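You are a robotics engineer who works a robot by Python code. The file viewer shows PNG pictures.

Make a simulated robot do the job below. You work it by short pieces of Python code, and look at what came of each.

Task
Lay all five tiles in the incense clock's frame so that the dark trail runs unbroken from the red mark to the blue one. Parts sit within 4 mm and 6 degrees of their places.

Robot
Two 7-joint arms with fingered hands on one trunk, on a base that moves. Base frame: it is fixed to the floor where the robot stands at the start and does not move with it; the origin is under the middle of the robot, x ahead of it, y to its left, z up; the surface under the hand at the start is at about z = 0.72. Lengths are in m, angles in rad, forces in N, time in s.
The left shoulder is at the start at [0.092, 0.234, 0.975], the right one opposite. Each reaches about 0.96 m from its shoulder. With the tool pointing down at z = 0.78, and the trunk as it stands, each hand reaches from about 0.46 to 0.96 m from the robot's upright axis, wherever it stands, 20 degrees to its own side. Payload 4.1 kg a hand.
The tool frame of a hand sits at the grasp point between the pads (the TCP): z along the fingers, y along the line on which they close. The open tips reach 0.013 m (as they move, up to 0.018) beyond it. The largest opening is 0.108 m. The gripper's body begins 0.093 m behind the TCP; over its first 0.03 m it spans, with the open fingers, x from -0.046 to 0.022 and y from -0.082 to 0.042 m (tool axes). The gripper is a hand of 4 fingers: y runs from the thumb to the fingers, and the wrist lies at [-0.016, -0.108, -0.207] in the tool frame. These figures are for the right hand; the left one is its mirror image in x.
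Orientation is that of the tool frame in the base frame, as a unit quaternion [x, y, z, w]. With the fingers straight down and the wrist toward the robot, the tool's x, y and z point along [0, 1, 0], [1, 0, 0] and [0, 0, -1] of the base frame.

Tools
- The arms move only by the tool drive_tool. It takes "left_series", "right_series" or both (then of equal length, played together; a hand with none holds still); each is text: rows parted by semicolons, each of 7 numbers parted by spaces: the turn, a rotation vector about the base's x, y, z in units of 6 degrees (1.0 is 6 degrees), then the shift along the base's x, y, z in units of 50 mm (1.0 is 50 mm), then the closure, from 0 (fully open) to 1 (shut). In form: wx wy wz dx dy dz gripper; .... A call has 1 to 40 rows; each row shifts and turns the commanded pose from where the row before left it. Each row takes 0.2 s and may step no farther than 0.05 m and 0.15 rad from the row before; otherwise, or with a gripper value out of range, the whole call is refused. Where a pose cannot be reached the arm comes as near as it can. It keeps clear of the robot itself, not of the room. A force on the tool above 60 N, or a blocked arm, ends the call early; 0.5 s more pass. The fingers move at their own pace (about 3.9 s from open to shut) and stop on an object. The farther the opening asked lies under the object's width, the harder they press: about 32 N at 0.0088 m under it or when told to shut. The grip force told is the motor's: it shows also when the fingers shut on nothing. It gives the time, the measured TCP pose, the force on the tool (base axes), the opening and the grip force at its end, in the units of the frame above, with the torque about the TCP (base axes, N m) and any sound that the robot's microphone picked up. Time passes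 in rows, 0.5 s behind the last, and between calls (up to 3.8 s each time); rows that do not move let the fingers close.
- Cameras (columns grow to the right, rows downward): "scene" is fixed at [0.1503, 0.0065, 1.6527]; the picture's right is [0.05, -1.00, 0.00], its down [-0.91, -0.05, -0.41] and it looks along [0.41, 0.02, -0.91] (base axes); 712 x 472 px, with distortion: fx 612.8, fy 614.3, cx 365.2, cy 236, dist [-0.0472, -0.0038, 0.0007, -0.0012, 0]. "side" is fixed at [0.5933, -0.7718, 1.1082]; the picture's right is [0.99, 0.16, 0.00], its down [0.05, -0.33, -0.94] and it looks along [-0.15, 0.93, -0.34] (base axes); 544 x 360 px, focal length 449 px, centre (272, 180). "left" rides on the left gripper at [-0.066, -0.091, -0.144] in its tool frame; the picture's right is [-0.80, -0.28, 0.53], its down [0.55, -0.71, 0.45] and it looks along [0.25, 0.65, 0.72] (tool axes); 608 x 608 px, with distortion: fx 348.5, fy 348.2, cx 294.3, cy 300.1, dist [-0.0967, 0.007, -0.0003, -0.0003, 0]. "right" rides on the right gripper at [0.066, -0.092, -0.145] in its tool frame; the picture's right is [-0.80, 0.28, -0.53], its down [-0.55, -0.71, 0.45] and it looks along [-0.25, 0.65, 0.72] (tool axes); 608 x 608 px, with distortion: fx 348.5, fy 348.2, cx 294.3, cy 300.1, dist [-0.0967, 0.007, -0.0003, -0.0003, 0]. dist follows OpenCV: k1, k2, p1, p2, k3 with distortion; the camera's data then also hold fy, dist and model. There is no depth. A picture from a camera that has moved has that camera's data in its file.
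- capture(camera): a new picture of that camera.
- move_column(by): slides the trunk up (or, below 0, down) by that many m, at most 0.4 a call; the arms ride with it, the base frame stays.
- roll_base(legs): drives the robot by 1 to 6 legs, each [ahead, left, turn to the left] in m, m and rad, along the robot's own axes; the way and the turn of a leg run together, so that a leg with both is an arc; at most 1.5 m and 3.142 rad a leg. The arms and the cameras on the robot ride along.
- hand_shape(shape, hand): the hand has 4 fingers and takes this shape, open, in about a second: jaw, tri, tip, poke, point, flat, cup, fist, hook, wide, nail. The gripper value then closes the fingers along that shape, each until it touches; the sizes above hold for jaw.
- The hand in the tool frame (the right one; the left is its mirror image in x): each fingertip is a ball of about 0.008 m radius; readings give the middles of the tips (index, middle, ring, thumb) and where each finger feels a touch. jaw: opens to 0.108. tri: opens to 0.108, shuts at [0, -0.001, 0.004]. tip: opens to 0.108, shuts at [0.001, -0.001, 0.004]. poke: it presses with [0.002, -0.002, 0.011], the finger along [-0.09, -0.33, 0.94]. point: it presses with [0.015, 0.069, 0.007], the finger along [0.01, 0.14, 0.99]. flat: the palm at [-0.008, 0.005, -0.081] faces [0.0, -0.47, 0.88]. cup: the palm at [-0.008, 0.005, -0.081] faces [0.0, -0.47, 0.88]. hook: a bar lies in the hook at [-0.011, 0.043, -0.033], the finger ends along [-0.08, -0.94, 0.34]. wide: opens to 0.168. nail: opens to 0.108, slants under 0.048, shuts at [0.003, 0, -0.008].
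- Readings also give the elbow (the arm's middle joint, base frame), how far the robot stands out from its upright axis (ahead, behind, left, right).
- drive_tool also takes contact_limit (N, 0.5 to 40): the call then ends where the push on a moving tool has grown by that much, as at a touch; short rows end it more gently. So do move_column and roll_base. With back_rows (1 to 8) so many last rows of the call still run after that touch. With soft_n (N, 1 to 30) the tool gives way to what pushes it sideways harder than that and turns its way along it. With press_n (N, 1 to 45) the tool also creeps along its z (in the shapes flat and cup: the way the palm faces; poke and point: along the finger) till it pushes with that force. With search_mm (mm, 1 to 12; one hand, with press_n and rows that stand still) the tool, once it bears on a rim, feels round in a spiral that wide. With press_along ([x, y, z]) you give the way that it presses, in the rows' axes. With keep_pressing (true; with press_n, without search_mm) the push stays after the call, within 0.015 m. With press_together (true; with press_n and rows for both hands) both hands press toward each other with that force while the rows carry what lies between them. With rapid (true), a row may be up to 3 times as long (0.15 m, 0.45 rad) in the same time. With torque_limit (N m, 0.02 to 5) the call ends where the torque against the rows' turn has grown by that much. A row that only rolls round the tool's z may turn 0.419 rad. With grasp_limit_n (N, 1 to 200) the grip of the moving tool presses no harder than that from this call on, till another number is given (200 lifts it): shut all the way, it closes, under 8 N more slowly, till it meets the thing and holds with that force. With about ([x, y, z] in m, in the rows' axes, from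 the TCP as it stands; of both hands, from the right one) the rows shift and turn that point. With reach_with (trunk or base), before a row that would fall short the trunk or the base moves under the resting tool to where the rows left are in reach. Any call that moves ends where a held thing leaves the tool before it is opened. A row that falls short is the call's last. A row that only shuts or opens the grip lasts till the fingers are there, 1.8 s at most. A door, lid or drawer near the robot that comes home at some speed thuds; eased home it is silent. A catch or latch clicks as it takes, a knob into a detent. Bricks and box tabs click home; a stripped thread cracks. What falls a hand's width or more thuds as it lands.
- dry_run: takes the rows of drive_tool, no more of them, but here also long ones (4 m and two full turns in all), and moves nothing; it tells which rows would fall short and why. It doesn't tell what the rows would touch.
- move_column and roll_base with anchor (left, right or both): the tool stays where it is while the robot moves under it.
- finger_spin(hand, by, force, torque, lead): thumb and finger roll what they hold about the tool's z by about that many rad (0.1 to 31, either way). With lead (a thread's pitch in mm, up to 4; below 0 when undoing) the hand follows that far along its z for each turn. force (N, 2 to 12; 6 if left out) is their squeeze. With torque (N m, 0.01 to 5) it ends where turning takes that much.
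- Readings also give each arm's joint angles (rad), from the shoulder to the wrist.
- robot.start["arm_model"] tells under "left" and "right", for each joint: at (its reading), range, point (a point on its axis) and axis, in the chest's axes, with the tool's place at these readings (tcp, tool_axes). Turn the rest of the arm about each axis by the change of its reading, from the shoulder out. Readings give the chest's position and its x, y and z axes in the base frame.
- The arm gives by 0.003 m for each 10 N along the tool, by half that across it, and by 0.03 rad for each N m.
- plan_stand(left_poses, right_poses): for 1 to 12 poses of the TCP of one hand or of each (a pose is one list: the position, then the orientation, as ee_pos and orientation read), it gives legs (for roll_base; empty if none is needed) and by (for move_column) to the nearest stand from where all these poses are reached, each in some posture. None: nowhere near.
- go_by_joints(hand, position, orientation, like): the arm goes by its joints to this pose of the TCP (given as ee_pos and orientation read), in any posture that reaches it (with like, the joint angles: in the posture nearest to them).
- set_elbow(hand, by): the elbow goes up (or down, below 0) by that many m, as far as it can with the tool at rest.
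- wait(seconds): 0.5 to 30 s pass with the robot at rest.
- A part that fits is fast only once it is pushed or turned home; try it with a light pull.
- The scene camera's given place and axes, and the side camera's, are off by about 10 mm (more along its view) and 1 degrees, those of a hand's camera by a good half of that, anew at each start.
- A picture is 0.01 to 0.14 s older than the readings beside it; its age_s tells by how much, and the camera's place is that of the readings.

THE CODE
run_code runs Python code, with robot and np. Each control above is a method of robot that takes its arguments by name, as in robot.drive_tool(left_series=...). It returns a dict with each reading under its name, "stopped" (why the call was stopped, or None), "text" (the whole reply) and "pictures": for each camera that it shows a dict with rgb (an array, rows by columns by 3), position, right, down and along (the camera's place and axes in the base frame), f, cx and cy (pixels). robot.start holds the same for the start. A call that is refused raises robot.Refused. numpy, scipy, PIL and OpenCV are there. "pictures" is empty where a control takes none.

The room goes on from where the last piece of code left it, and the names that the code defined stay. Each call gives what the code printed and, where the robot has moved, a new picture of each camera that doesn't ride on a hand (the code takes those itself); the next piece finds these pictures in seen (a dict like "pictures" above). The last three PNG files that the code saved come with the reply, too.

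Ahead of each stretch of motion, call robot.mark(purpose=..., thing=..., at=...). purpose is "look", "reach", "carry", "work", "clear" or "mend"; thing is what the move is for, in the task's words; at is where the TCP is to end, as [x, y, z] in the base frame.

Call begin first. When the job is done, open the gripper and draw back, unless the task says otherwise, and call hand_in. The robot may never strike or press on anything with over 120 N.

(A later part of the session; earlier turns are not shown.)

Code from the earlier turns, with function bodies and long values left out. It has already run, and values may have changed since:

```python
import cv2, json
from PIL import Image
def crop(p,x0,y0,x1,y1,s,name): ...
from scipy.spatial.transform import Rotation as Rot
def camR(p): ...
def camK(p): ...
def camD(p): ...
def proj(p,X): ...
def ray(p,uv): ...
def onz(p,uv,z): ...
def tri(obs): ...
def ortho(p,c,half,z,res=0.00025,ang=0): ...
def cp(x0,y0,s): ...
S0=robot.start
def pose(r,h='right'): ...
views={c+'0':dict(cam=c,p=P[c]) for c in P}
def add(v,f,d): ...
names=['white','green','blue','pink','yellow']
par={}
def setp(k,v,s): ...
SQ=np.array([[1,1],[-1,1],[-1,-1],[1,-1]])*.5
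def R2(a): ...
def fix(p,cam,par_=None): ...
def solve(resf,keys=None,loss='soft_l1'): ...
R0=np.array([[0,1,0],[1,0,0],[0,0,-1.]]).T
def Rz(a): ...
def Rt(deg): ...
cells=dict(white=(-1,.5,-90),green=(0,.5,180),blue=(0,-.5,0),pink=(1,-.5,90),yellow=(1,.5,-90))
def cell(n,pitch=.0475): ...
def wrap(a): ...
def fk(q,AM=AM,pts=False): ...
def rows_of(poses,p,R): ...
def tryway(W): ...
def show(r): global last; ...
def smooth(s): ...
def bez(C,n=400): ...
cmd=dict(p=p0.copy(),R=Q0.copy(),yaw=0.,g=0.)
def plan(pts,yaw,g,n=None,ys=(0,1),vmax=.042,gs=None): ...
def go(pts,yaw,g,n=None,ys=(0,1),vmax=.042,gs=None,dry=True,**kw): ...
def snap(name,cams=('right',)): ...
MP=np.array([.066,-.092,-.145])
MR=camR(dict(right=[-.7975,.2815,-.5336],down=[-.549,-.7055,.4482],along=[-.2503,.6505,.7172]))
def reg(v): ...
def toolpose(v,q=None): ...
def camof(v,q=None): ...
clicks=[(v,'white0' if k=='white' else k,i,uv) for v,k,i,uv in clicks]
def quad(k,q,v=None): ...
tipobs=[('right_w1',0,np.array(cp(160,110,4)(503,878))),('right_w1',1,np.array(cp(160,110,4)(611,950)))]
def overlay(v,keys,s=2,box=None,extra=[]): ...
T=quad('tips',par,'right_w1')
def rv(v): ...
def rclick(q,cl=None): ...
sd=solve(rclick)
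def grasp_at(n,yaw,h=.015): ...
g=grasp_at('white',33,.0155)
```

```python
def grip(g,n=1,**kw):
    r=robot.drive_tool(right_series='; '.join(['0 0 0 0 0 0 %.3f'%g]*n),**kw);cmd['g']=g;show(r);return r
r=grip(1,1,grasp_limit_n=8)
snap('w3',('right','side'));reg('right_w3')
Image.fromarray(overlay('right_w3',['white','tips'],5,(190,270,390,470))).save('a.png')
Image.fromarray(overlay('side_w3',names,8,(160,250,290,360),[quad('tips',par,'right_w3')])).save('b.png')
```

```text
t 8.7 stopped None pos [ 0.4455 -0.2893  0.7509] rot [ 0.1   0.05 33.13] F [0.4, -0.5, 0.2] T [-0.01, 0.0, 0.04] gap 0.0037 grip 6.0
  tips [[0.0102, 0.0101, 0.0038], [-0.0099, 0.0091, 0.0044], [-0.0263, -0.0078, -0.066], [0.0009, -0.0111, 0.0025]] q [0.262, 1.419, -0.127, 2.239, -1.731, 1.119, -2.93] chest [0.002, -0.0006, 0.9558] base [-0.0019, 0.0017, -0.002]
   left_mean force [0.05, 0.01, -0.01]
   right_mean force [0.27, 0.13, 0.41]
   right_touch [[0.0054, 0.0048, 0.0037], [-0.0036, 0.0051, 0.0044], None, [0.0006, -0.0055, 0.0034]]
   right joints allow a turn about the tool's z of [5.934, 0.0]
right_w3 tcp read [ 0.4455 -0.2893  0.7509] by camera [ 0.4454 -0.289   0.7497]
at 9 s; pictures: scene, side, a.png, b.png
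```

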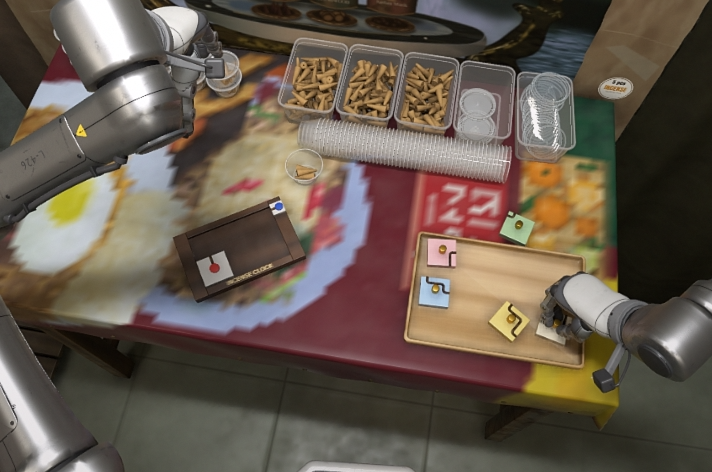

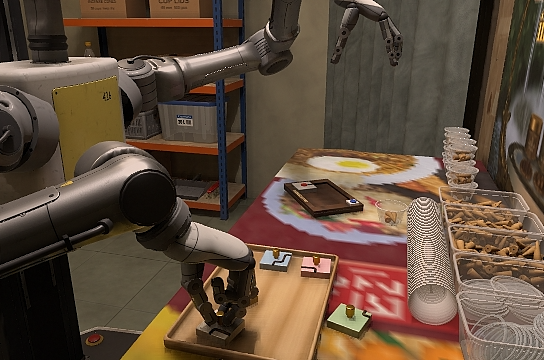

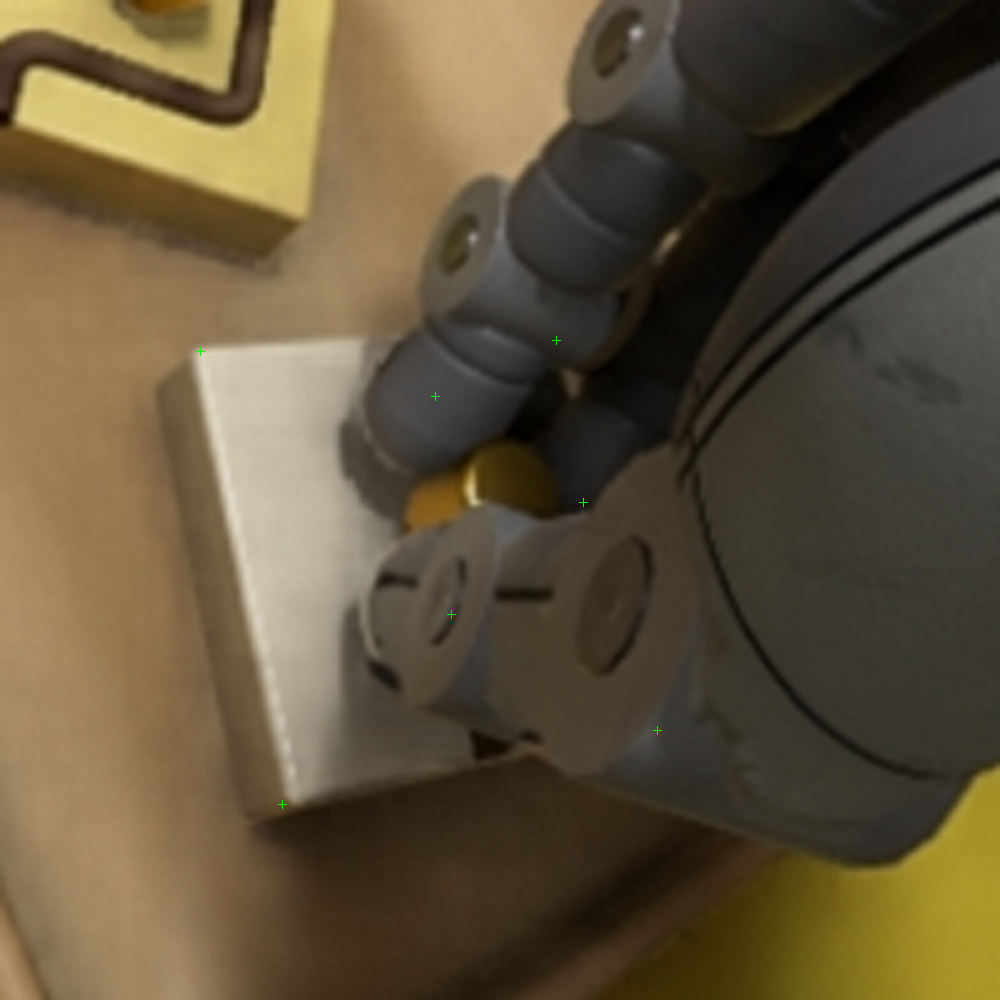

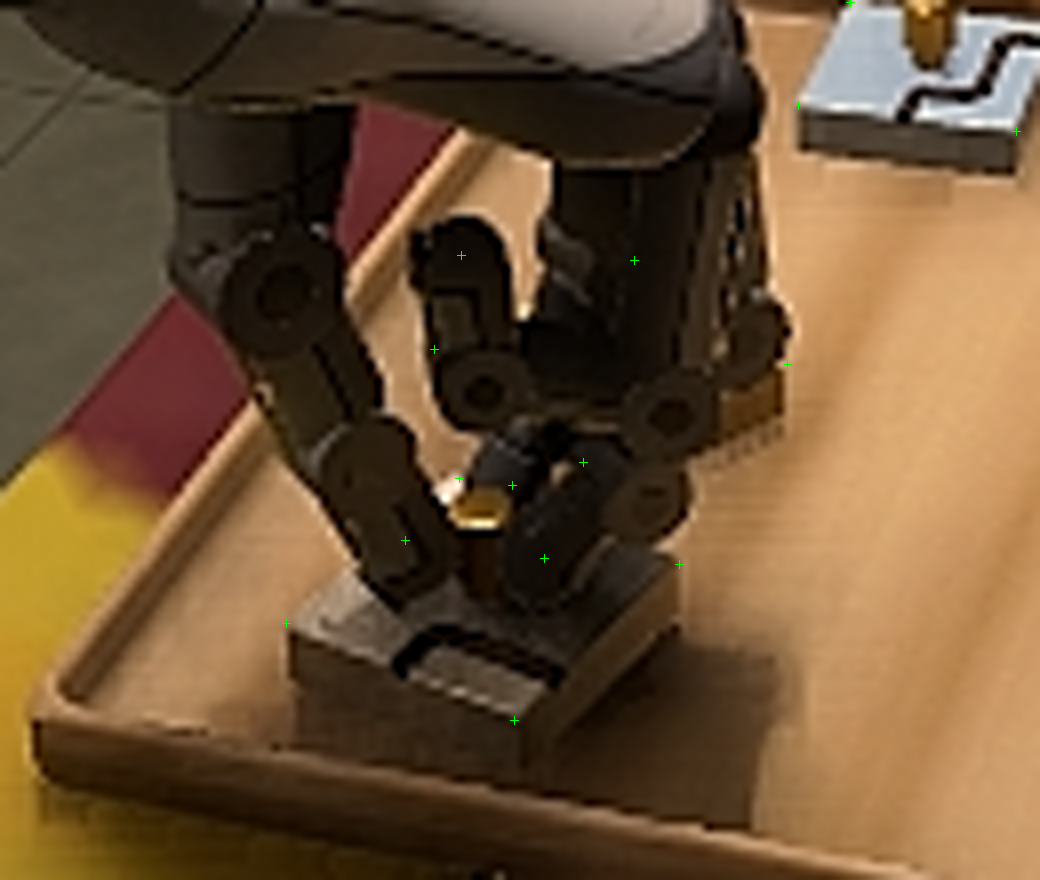

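```python
def arch(a,b,z,r=.06):
    a=np.array(a);b=np.array(b);d=np.r_[(b-a)[:2],0];L=np.linalg.norm(d);d/=L;r=min(r,L/2)
    A=np.r_[a[:2],z];B=np.r_[b[:2],z]
    return np.vstack([bez([a,(a+A)/2,A,A+d*r]),bez([B-d*r,B,(b+B)/2,b])])
c=cell('white');yaw=33+np.degrees(wrap(c[2]-par['white'][2]))-2
robot.mark(purpose='carry',thing='white tile',at=[*map(float,c[:2]),.757])
r=go(arch(cmd['p'],[*c[:2],.774],.805),yaw,1,n=24)
snap('w4',('right','side','scene','left'));reg('right_w4')
Image.fromarray(overlay('right_w4',['start','inner','outer','tips'],3,(100,170,500,590))).save('a.png')
Image.fromarray(overlay('side_w4',['start','outer'],8,(260,140,390,230))).save('b.png')
Image.fromarray(overlay('left_w4',['start','outer'],4,(330,380,600,608))).save('c.png')
```

```text
24 rows; aim [0.5477 0.2746 0.774 ] -9.531250634830094
t 14.8 stopped None pos [0.5468 0.2738 0.7743] rot [ 0.07  0.09 -9.41] F [0.2, -0.5, -1.3] T [0.03, -0.01, -0.01] gap 0.0049 grip 7.8
  tips [[0.0102, 0.0101, 0.0038], [-0.0093, 0.0074, 0.0043], [-0.0273, -0.0039, -0.0717], [0.0009, -0.0111, 0.0025]] q [1.803, -0.033, -1.276, 1.121, -2.089, 1.616, -1.482] chest [0.0036, 0.003, 0.9572] base [-0.0019, 0.0017, -0.002]
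   right_touch [[0.0062, 0.0055, 0.0041], [-0.0049, 0.0052, 0.0042], None, [-0.0001, -0.0037, 0.0035]]
   right joints allow a turn about the tool's z of [0.0, -1.222]
right_w4 tcp read [0.5468 0.2738 0.7743] by camera [0.5484 0.2734 0.7743]
at 15 s; pictures: scene, side, a.png, b.png, c.png
```

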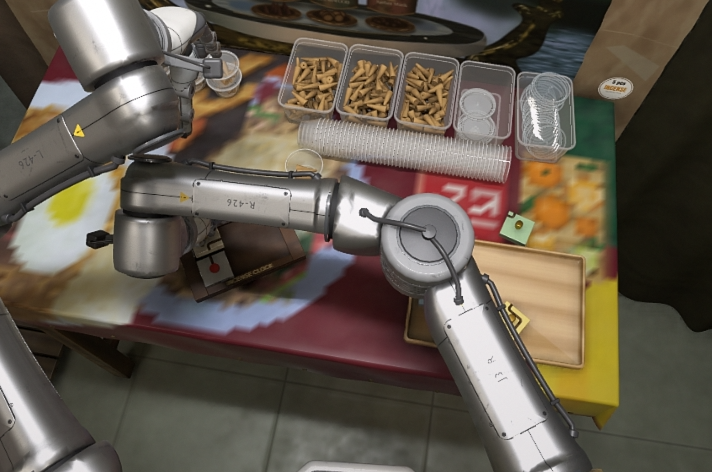

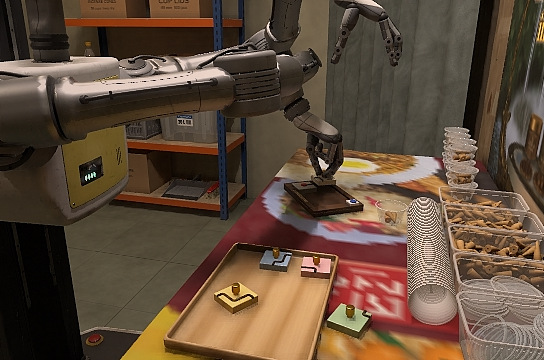

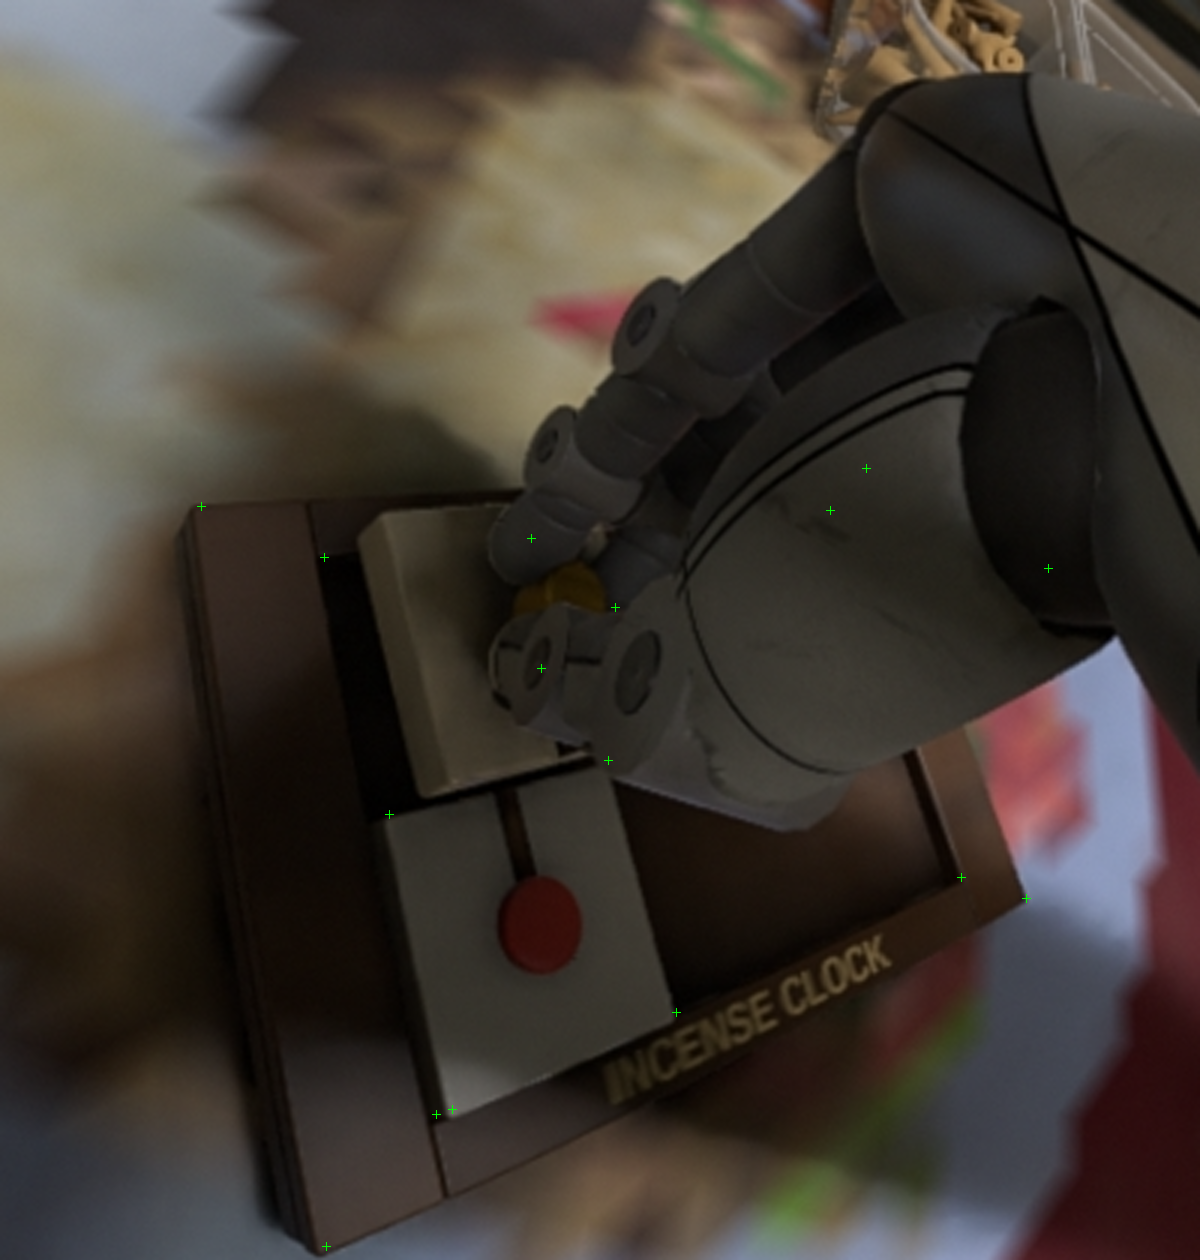

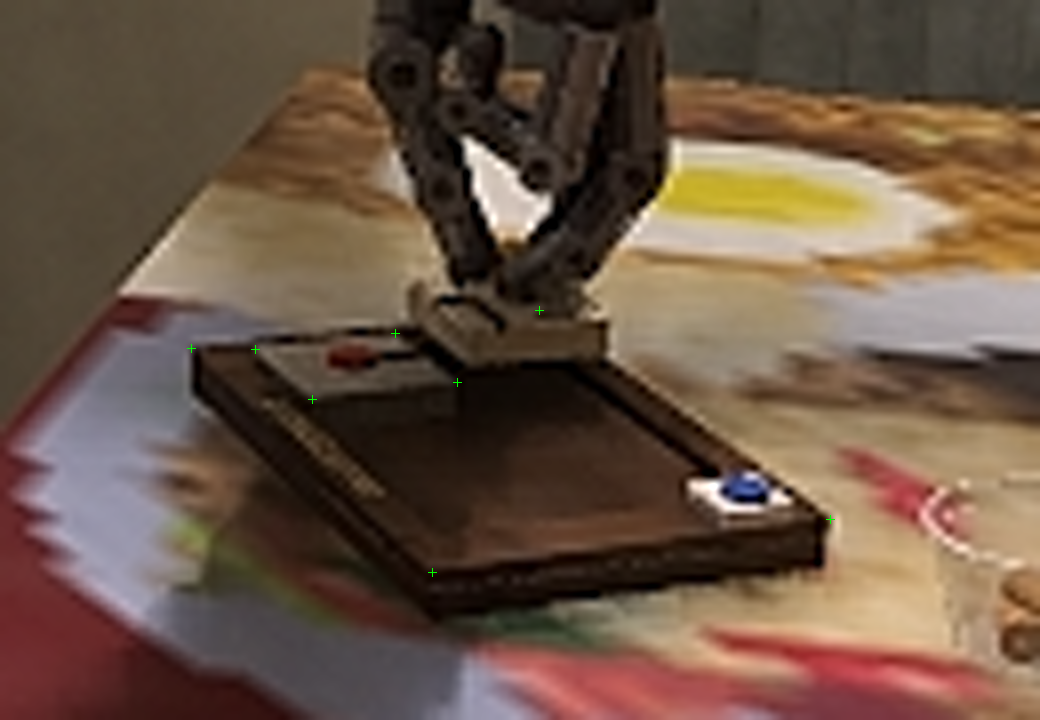

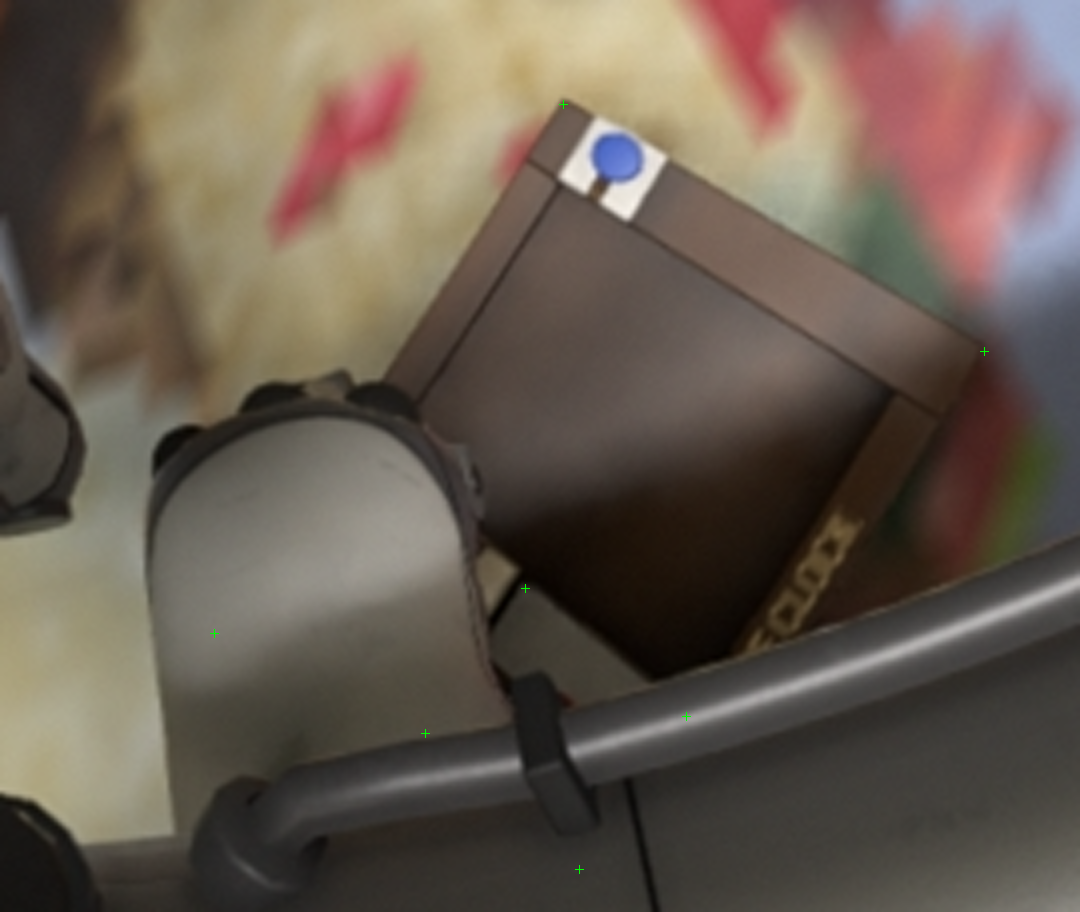

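```python
def bright(im,g=.55): return (255*(im/255.)**g).astype(np.uint8)
def avg(v,n=6):
    V=views[v];L=[V['p']['rgb'].astype(float)]+[robot.capture(camera=V['cam'])['pictures'][V['cam']]['rgb'].astype(float) for _ in range(n-1)]
    V['p']['rgb']=np.round(np.mean(L,0)).astype(np.uint8)
crop(bright(views['right_w4']['p']['rgb']),150,320,350,470,7,'a.png')
crop(bright(views['right_w4']['p']['rgb']),170,400,460,600,5,'b.png')
crop(bright(views['scene_w4']['p']['rgb']),170,215,270,310,10,'c.png')
```

```text
at 15 s; pictures: a.png, b.png, c.png
```

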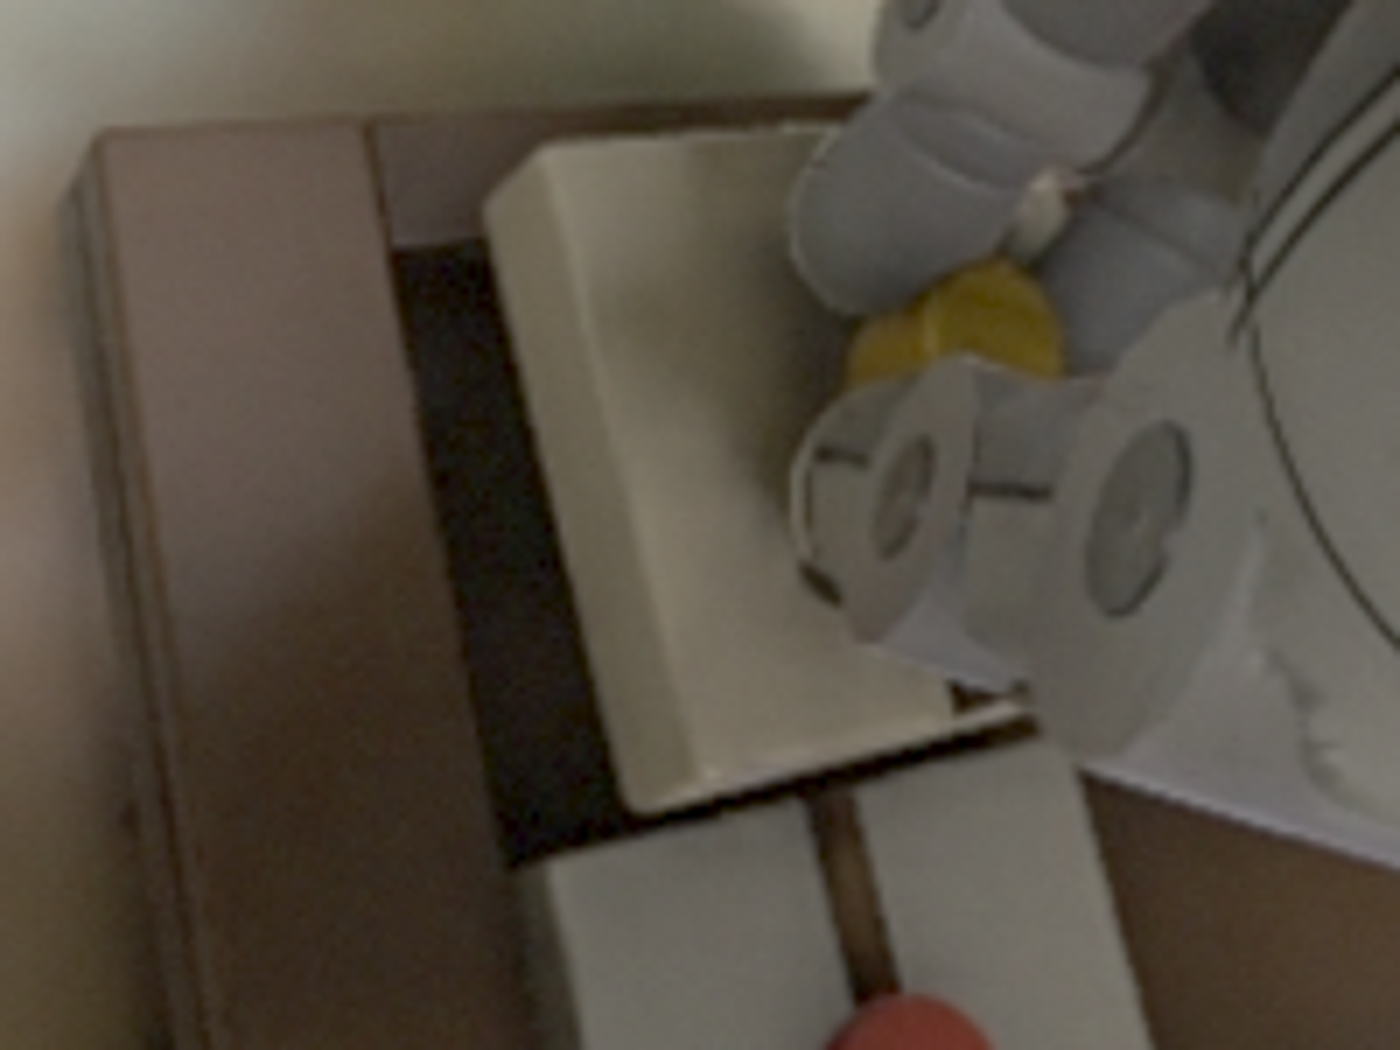

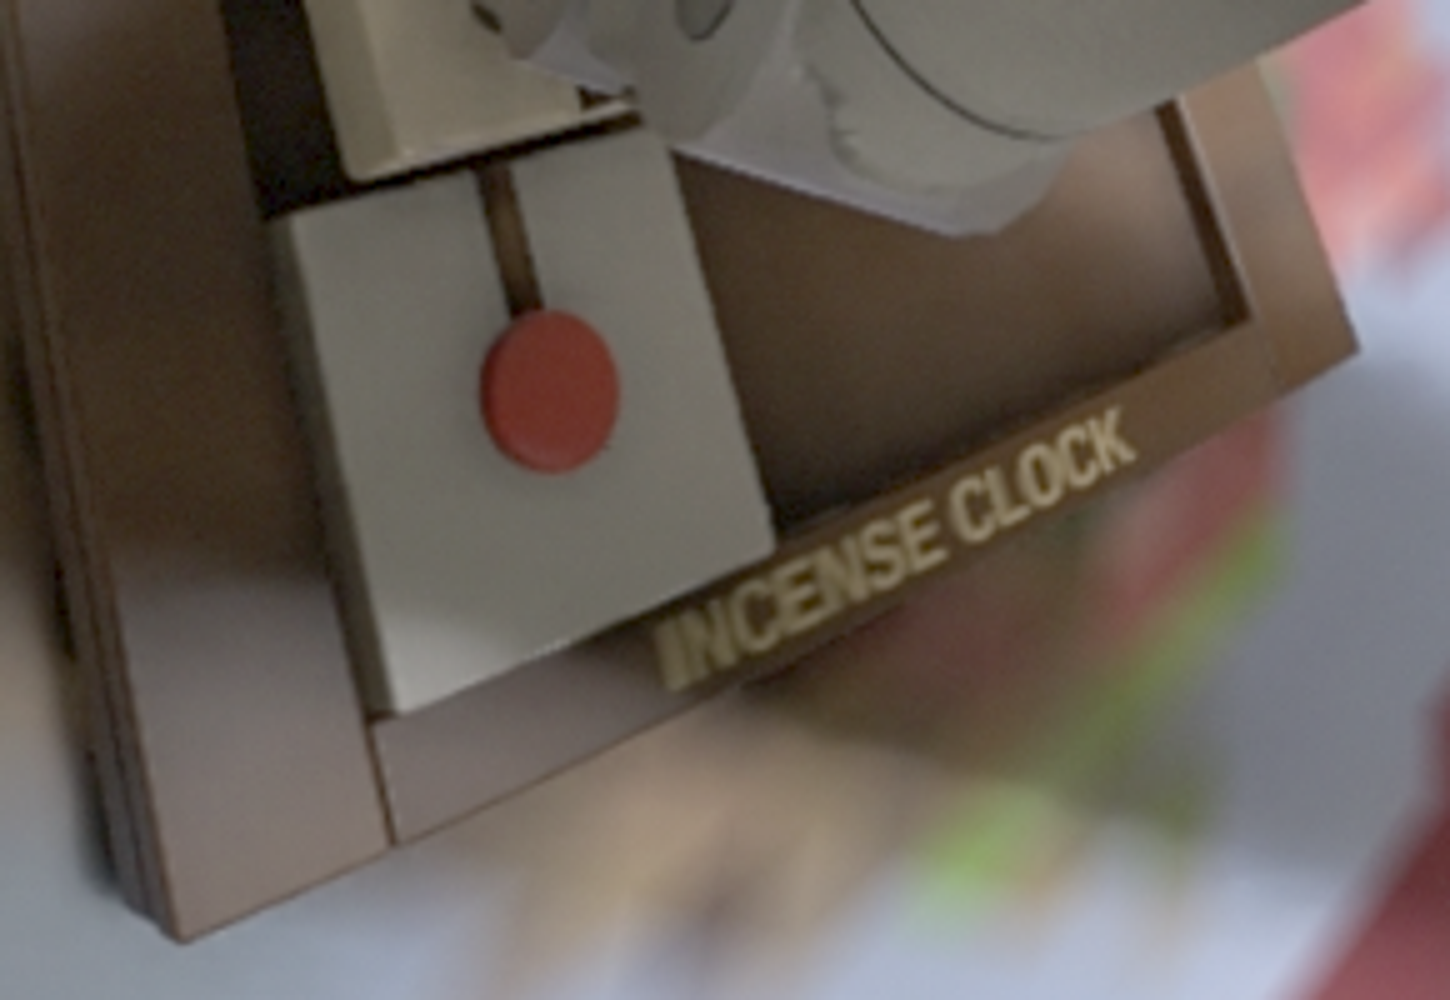

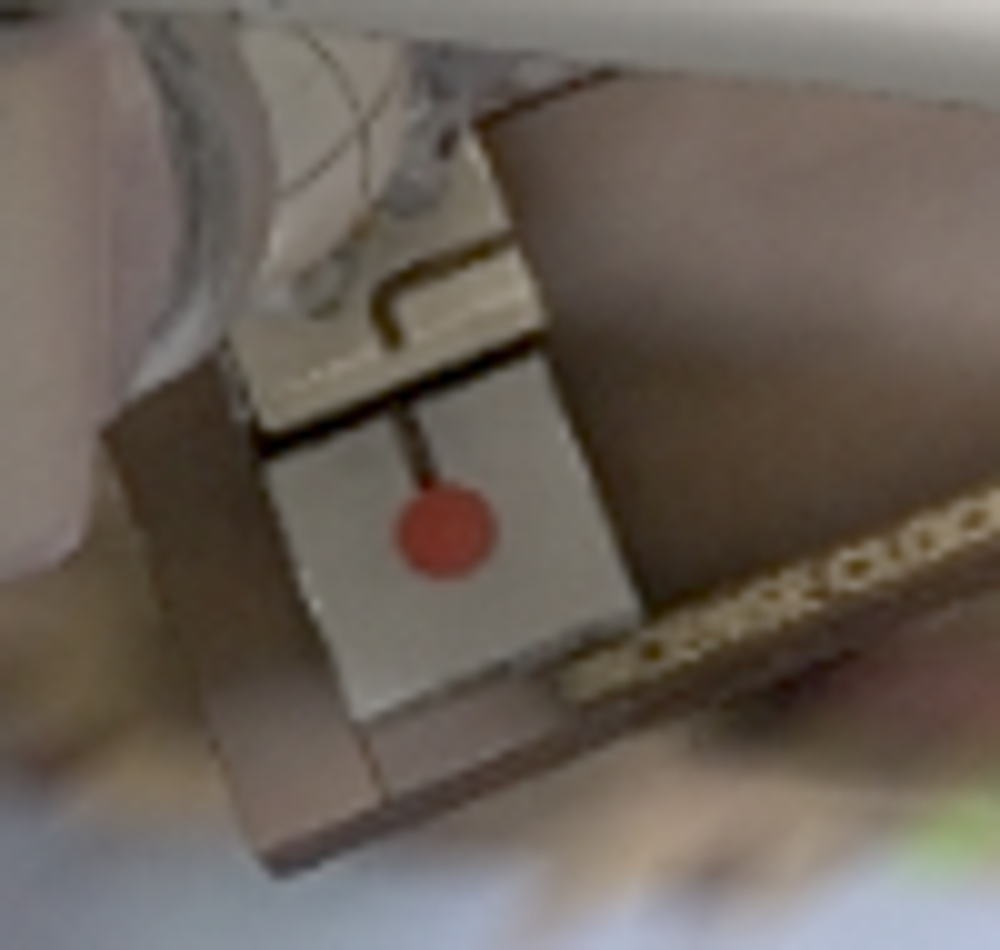

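```python
setp('th',.010,.001)
_quad=quad
def quad(k,q,v=None):
    X=_quad(k,q,v)
    if k in('tips','inner','outer','start'): return X
    n=np.cross(X[1]-X[0],X[3]-X[0]);n/=np.linalg.norm(n)
    return np.vstack([X,X-n*q['th'][0]])
lines=[]
def addl(v,f,k,i,j,pts):
    for q in pts: lines.append((v,k,(i,j),np.array(f(*q))))
def rall(q,vs=None):
    sel=lambda L:[c for c in L if vs is None or c[0] in vs]
    cl,ln,tp=sel(clicks),sel(lines),sel(tipobs)
    C={v:camof(v,q) for v in set(c[0] for c in cl+tp+ln)};U={};X={}
    for v,k,i,uv in cl+ln:
        if (v,k) not in U: X[v,k]=quad(k,q,rv(v));U[v,k]=proj(C[v],X[v,k])
    out=[(U[v,k][i]-uv)/.4 for v,k,i,uv in cl]+[(proj(C[v],quad('tips',q,rv(v))[i])[0]-uv)/1. for v,i,uv in tp]
    for v,k,(i,j),uv in ln:
        n=np.cross(X[v,k][i]-C[v]['position'],X[v,k][j]-C[v]['position']);n/=np.linalg.norm(n)
        out.append(ray(C[v],uv)@n*C[v]['f']/.4)
    return np.concatenate(out)
def newheld(k,ang,h=.0157): setp(k,[.0008,.0006,h,ang,0,0],[.0008,.0008,.001,1,.025,.025])
newheld('heldw',par['white'][2]-np.radians(31))
f=cp(150,320,7)
add('right_w4',f,dict(heldw=[None,None,(538,145),(704,786),None,None,(481,207),(630,817)],outer=[None,(99,131)],inner=[None,(391,250)],start=[None,(546,859)]))
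addl('right_w4',f,'heldw',1,2,[(830,126)]);addl('right_w4',f,'heldw',7,4,[(980,731)]);addl('right_w4',f,'start',0,1,[(1020,741)]);addl('right_w4',f,'start',0,3,[(1090,815)]);addl('right_w4',f,'inner',1,2,[(498,820)])
add('right_w4',cp(170,400,5),dict(start=[None,None,(392,716),(776,550)],outer=[None,None,(181,944),(1361,349)],inner=[None,None,(369,722),(1251,318)]))
add('side_w4',cp(260,140,8),dict(heldw=[(470,333),(607,322),None,(408,287),(470,367),(607,356),None,None]))
add('scene_w4',cp(170,215,10),dict(heldw=[None]*4+[(548,324),None,None,(264,434)]))
add('right_w2',cp(60,60,3),dict(white=[None,None,(509,838),(560,1111)],yellow=[(574,763),(597,576),(387,488),(331,684)],blue=[(507,258),None,(265,107),(335,250)],pink=[(599,285),(715,285),None,(516,160)]))
sd=solve(rall)
for k in par: print(k,par[k],sd[k])
def inframe(X): 
    f=par['frame'];X=np.atleast_2d(X);return np.c_[(X[:,:2]-f[:2])@R2(f[2]),X[:,2]]*1000
print(inframe(quad('heldw',par,'right_w4')).round(1));print(inframe(quad('start',par)).round(1));print(inframe(quad('inner',par)).round(1))
print((rall(par,['right_w4'])*.4).round(1),(rall(par,['side_w4','scene_w4'])*.4).round(1))
```

```text
cam_scene [ 0.0018 -0.0044 -0.0007  0.0134  0.0105 -0.0142] [0.0037 0.0037 0.002  0.0038 0.0035 0.0019]
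cam_side [ 0.0025 -0.0025 -0.0013  0.0079  0.0005 -0.005 ] [0.0021 0.0015 0.0021 0.0017 0.0024 0.0032]
cam_left [-0.0032 -0.0019 -0.004  -0.0008 -0.0066  0.0002] [0.0021 0.002  0.002  0.0044 0.0043 0.0035]
cam_right [ 0.003   0.0007  0.0073  0.0029 -0.0012 -0.0002] [0.0006 0.0006 0.0008 0.0022 0.0023 0.0022]
white [ 0.447  -0.2882 -1.9403] [0.0007 0.0007 0.005 ]
green [ 0.6166 -0.238  -0.398 ] [0.0008 0.0007 0.0067]
blue [ 0.4919 -0.0993 -1.6301] [0.0007 0.0007 0.004 ]
pink [ 0.5611 -0.1103 -3.1421] [0.0007 0.0007 0.0047]
yellow [ 0.4509 -0.2175 -2.2595] [0.0007 0.0007 0.0036]
ts [0.0464] [0.0001]
ztray [0.7346] [0.0008]
zgreen [0.7309] [0.0009]
frame [ 0.5482  0.2226 -1.0787] [0.0009 0.0009 0.0025]
zf [0.7355] [0.0009]
dzs [0.0062] [0.0004]
outer [0.1866 0.1193] [0.0006 0.0004]
inner [0.1431 0.0964] [0.0005 0.0004]
start [-0.0479 -0.0238  0.047 ] [0.0002 0.0001 0.0002]
v_right0 [-0.0002  0.      0.0001  0.0007  0.0001  0.001 ] [0.0007 0.0007 0.0007 0.0026 0.0026 0.0018]
v_right_w1 [-0.0003  0.0003  0.0002  0.0002  0.0011  0.0002] [0.0007 0.0006 0.0007 0.0022 0.0024 0.0018]
white0 [ 0.4192 -0.3008 -1.8528] [0.0008 0.0008 0.0079]
v_right_w2 [-0.0002 -0.0001  0.0001  0.0008 -0.0002  0.0002] [0.0006 0.0006 0.0007 0.0023 0.0024 0.0018]
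v_right_w3 [-0. -0. -0.  0.  0.  0.] [0.001 0.001 0.001 0.003 0.003 0.003]
v_right_w4 [ 0.0003 -0.0004 -0.0009 -0.0012  0.0006 -0.0007] [0.0009 0.0009 0.0007 0.0024 0.0028 0.0022]
th [0.0108] [0.0004]
heldw [ 0.0007  0.0012  0.0148 -2.4612  0.0085  0.0469] [0.0004 0.0005 0.0007 0.0061 0.0119 0.0106]
[[-21.    2.3 758.5]
 [-22.2  48.6 757. ]
 [-68.6  47.5 758.8]
 [-67.4   1.2 760.2]
 [-21.4   1.9 747.6]
 [-22.6  48.3 746.2]
 [-69.   47.2 747.9]
 [-67.8   0.8 749.4]]
[[-24.4  -0.3 741.7]
 [-71.4  -0.3 741.7]
 [-71.4 -47.2 741.7]
 [-24.4 -47.2 741.7]]
[[ 71.6  48.2 735.5]
 [-71.6  48.2 735.5]
 [-71.6 -48.2 735.5]
 [ 71.6 -48.2 735.5]]
[ 0.2  0.8 -0.4 -0.1 -0.  -0.1  0.  -0.  -0.   0.   0.  -0.  -0.2  0.   0.7 -0.   0.  -0.3 -0.1  0.   0.   0.4 -0.2  0.   0.1 -0.2  0.3  1.   0.1 -0.3  0.2] [ 0.2 -0.   0.4 -0.2 -0.2 -0.8 -0.2 -0.  -0.  -0.2 -0.1  0.1  0.8  0.2]
at 15 s; pictures: none, as the robot has not moved
```

```python
def tilepose(X):
    ex=X[0]-X[1];ey=X[0]-X[3];ex/=np.linalg.norm(ex);ey/=np.linalg.norm(ey)
    return X[:4].mean(0),np.array([ex,ey,np.cross(ex,ey)]).T
def lower(n,hk,v,xy,below=.0015,limit=3,rows=6):
    f=par['frame'];c,Q=tilepose(quad(hk,par,v));t,R=toolpose(v)
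    ct=np.r_[f[:2]+R2(f[2])@np.array(xy)/1000,par['zf'][0]+par['dzs'][0]-below];Qt=Rz(f[2]+np.radians(cells[n][2]))
    D=Qt@Q.T;dp=ct+D@(t-c)-t;w=Rot.from_matrix(D).as_rotvec()
    print('shift',dp*1000,'turn',np.degrees(w))
    L=[]
    for k in range(1,rows+1):
        a=smooth(min(1,k/2));u=k/rows
        L.append((cmd['p']+np.r_[dp[:2]*a,dp[2]*(.5*u+.5*smooth(u))],Rot.from_rotvec(w*a).as_matrix()@cmd['R'],1))
    s=rows_of(L,cmd['p'],cmd['R']);t=robot.dry_run(right_series=s)['text']
    if not t.startswith('every row'): raise RuntimeError(t)
    robot.mark(purpose='carry',thing=n+' tile',at=L[-1][0].tolist())
    r=robot.drive_tool(right_series=s,contact_limit=limit)
    cmd.update(p=L[-1][0],R=L[-1][1],yaw=cmd['yaw']+np.degrees(w[2]));print('aim',cmd['p']);show(r)
    if r['stopped']: cmd['p'][2]=pose(r)[0][2]
    return r
r=lower('white','heldw','right_w4',(-47.3,24.0))
snap('w5',('right','side','scene'));reg('right_w5')
crop(bright(overlay('right_w5',['start','inner','outer','heldw'],5,(110,270,390,540))),0,0,1400,1350,1,'a.png')
Image.fromarray(bright(overlay('side_w5',['start','outer'],8,(260,140,390,230)))).save('b.png')
crop(bright(views['scene_w5']['p']['rgb']),170,215,270,310,10,'c.png')
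```

```text
shift [ -2.6621   2.0963 -18.4711] turn [-1.0514 -2.632  -1.4057]
aim [0.545  0.2767 0.7555]
t 16.5 stopped stopped in row 6 (right hand): the force on the tool changed by as much as was asked; the commanded pose now lies on the row's line, as far along as the tool got pos [0.5455 0.2766 0.7615] rot [ -0.3   -2.72 -11.28] F [-0.9, -0.5, 0.9] T [0.04, -0.03, 0.0] gap 0.0044 grip 7.9
  tips [[0.0103, 0.0072, 0.0041], [-0.0103, 0.0074, 0.0045], [-0.0273, -0.0039, -0.0717], [0.0009, -0.0111, 0.0025]] q [1.869, -0.059, -1.395, 1.1, -2.021, 1.569, -1.4] chest [0.0042, 0.0019, 0.9559] base [-0.0019, 0.0017, -0.002]
   right_touch [[0.0064, 0.0052, 0.0045], [-0.0049, 0.0045, 0.0045], None, [-0.0001, -0.005, 0.003]]
   right joints allow a turn about the tool's z of [0.0, -1.396]
   stopped in row 6 (right hand) the force on the tool changed by as much as was asked; the commanded pose now lies on the row's line, as far along as the tool got
right_w5 tcp read [0.5455 0.2766 0.7615] by camera [0.5462 0.2758 0.7611]
at 16 s; pictures: scene, side, a.png, b.png, c.png
```

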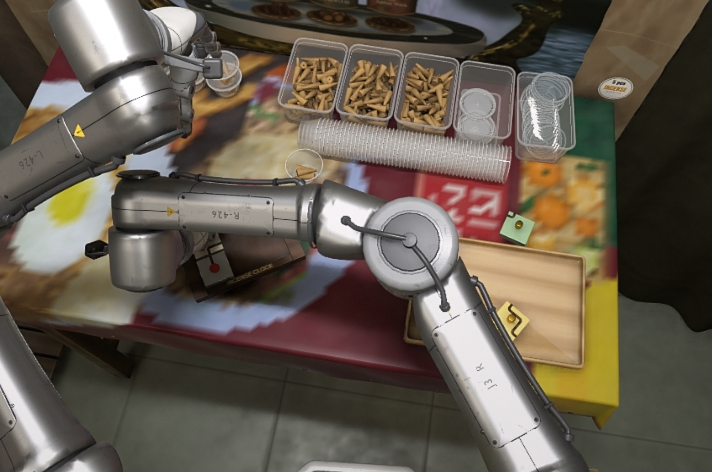

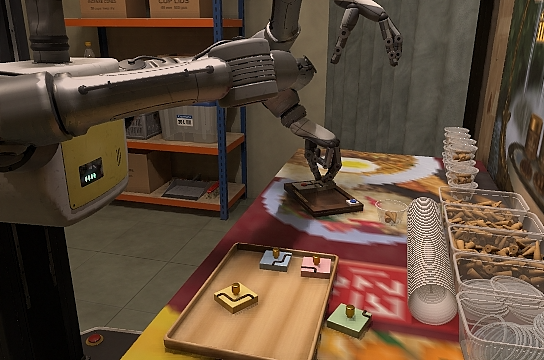

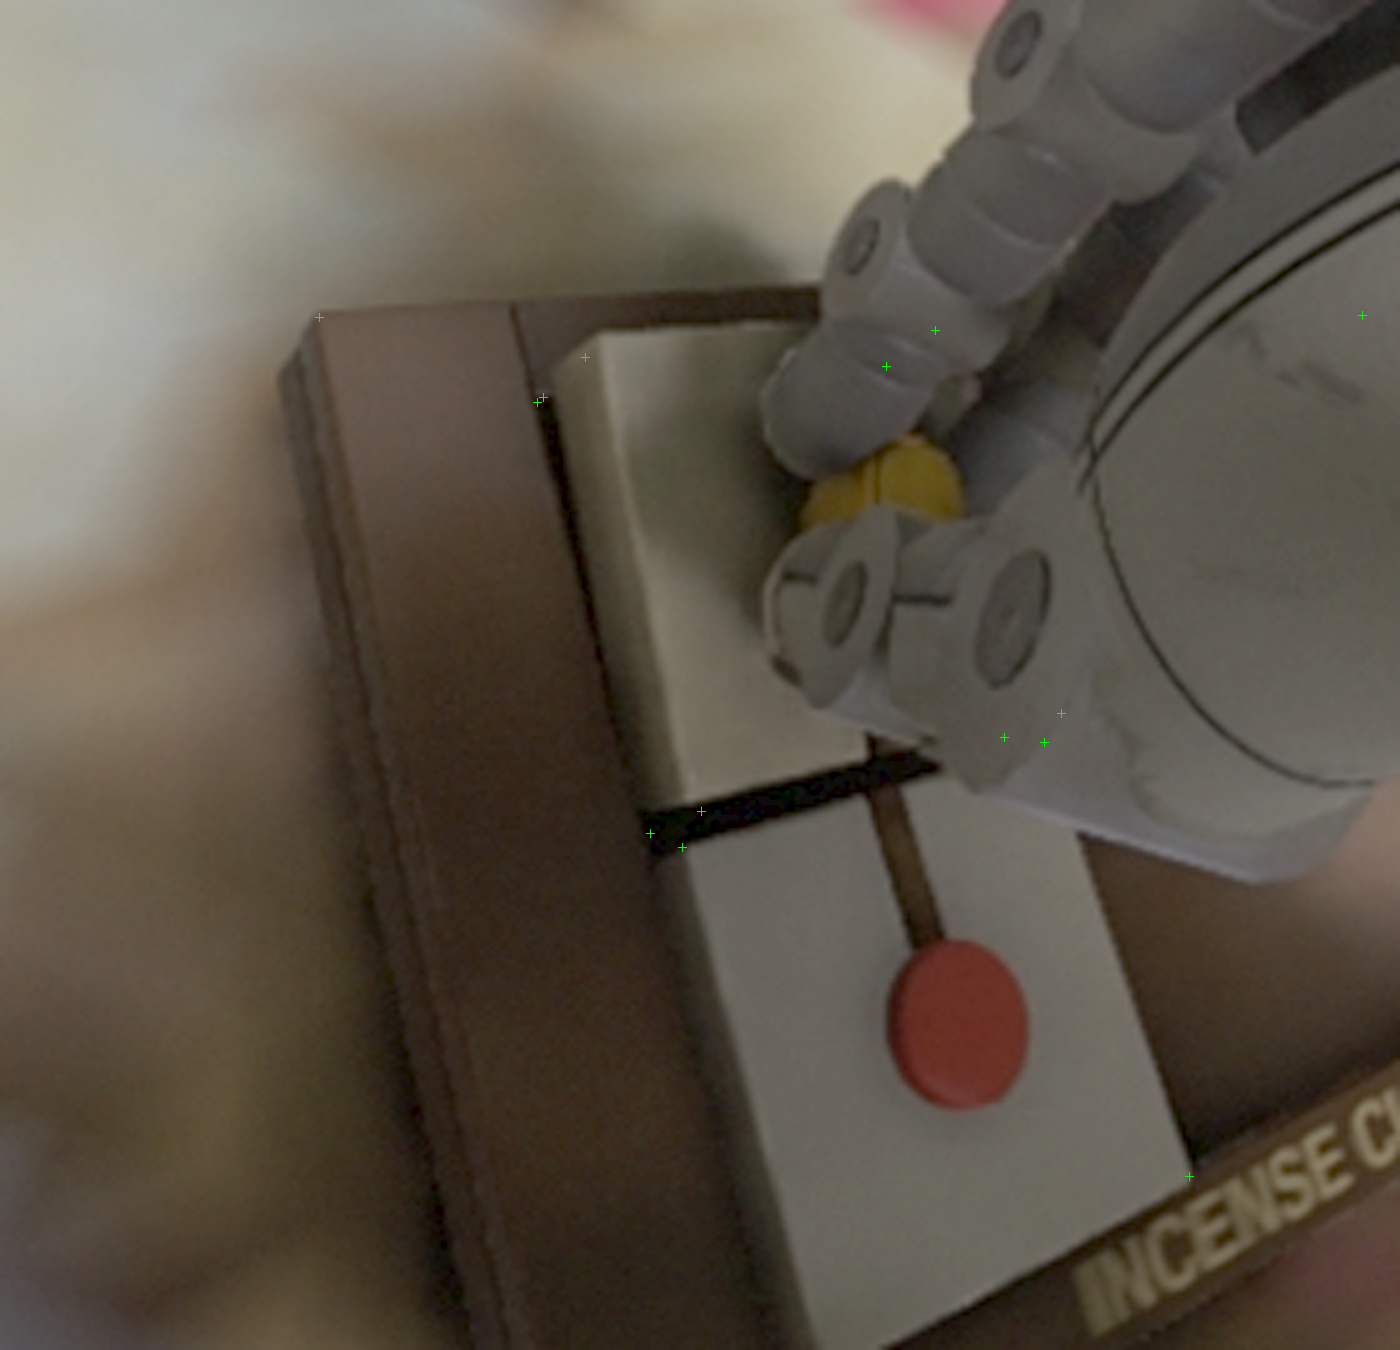

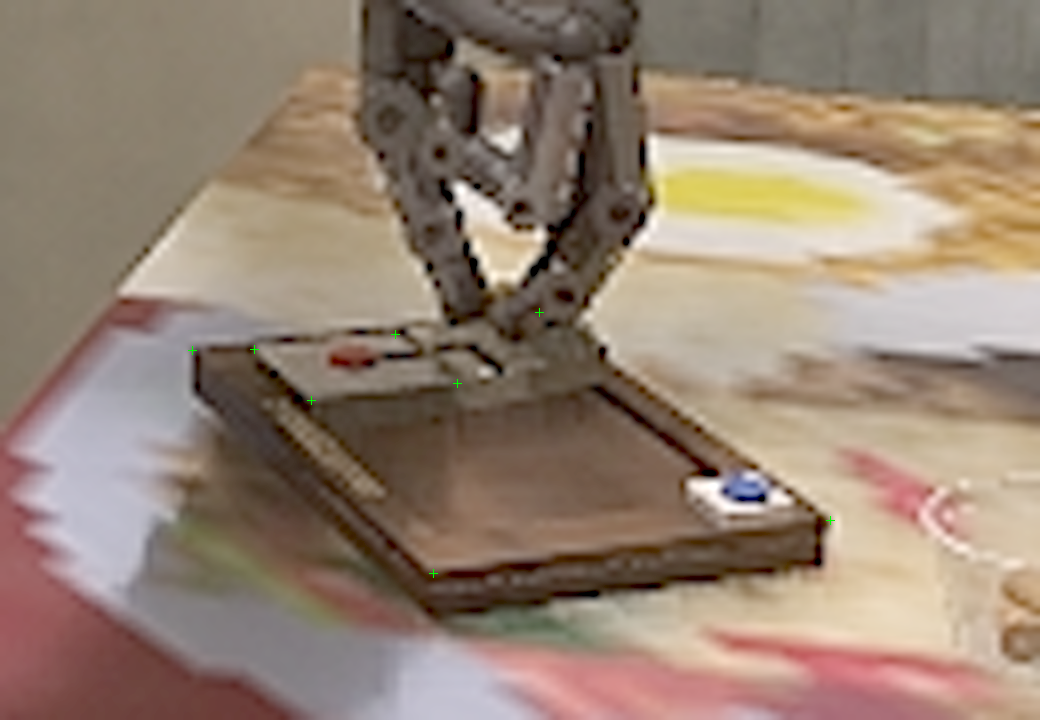

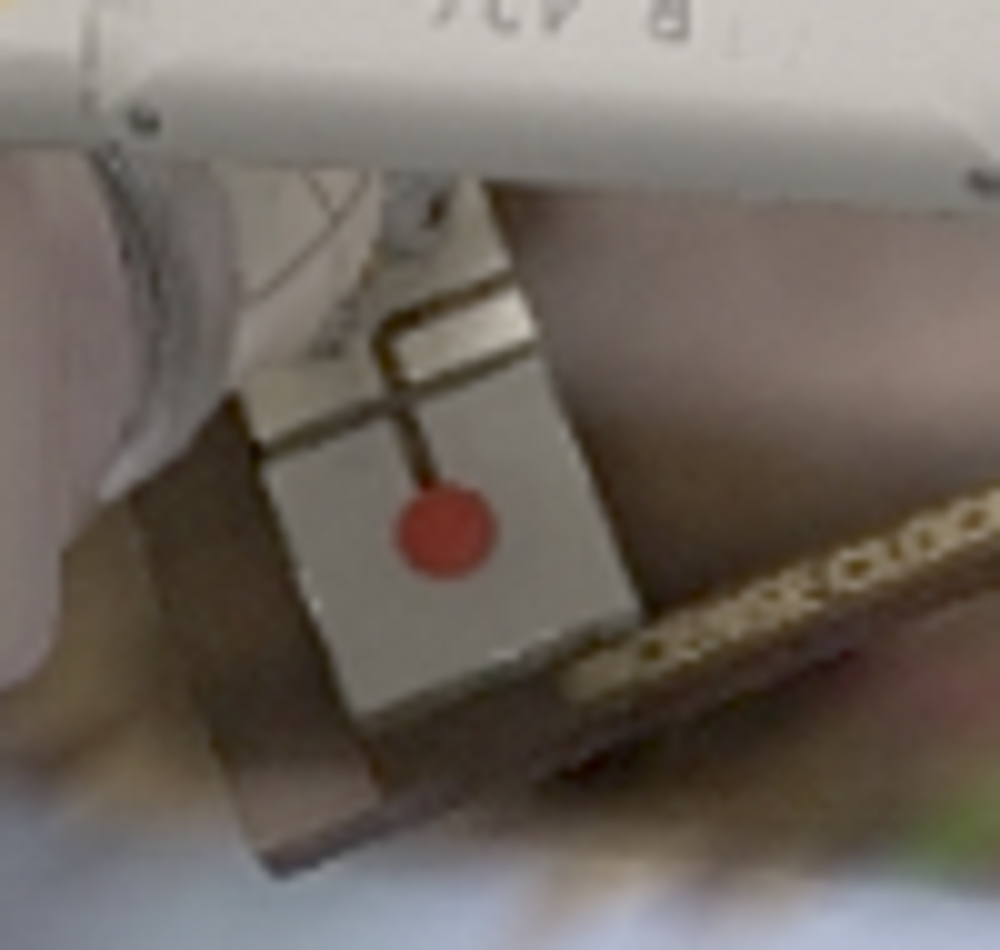

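```python
setp('heldw2',par['heldw'],[.0015,.0015,.001,1,.1,.1])
f=cp(110,270,5)
add('right_w5',f,dict(heldw2=[None,None,(597,333),(688,805),None,None,(551,373),None],outer=[None,(316,315)],inner=[None,(537,403)],start=[None,(682,849),None,(1192,1178)]))
addl('right_w5',f,'heldw2',1,2,[(800,320)]);addl('right_w5',f,'heldw2',3,0,[(860,762)]);addl('right_w5',f,'start',0,1,[(860,796)]);addl('right_w5',f,'inner',1,2,[(641,815)]);addl('right_w5',f,'outer',0,1,[(800,286)]);addl('right_w5',f,'start',1,2,[(813,1330)])
add('scene_w5',cp(170,215,10),dict(heldw2=[(536,336),None,None,(258,448)]))
add('side_w5',cp(260,140,8),dict(heldw2=[(468,381),(603,355),None,None,None,(605,385)]))
sd=solve(lambda q:rall(q,['right_w5','scene_w5','side_w5']),['heldw2','v_right_w5'])
for k in sd: print(k,par[k],sd[k])
print(inframe(quad('heldw2',par,'right_w5')).round(1),inframe(toolpose('right_w5')[0]),inframe(toolpose('right_w4')[0]))
print((rall(par,['right_w5'])*.4).round(1),(rall(par,['side_w5','scene_w5'])*.4).round(1))
```

```text
heldw2 [ 0.0011  0.0019  0.0152 -2.471   0.0933 -0.0109] [0.0002 0.0002 0.0004 0.0068 0.0163 0.0138]
v_right_w5 [ 0.0004 -0.0003 -0.0008  0.0002  0.0003 -0.0005] [0.0002 0.0002 0.0003 0.0027 0.0027 0.0019]
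[[-24.3   2.7 742.4]
 [-23.6  48.9 747.1]
 [-70.   49.5 748.6]
 [-70.7   3.3 743.9]
 [-24.7   3.8 731.6]
 [-24.   50.  736.3]
 [-70.3  50.6 737.8]
 [-71.1   4.4 733.1]] [[-48.0481  23.3988 760.5685]] [[-44.9184  23.5024 773.4163]]
[ 0.1  1.3  0.1 -0.2 -0.2 -0.3  0.2  0.1 -0.2 -0.4  0.  -0.2  0.   0.2  1.8  0.2  0.2 -0.2 -0.1  0.1] [-0.2  0.5  0.  -0.5 -0.2 -0.1  0.5 -0.6  0.4 -0.3]
at 16 s; pictures: none, as the robot has not moved
```

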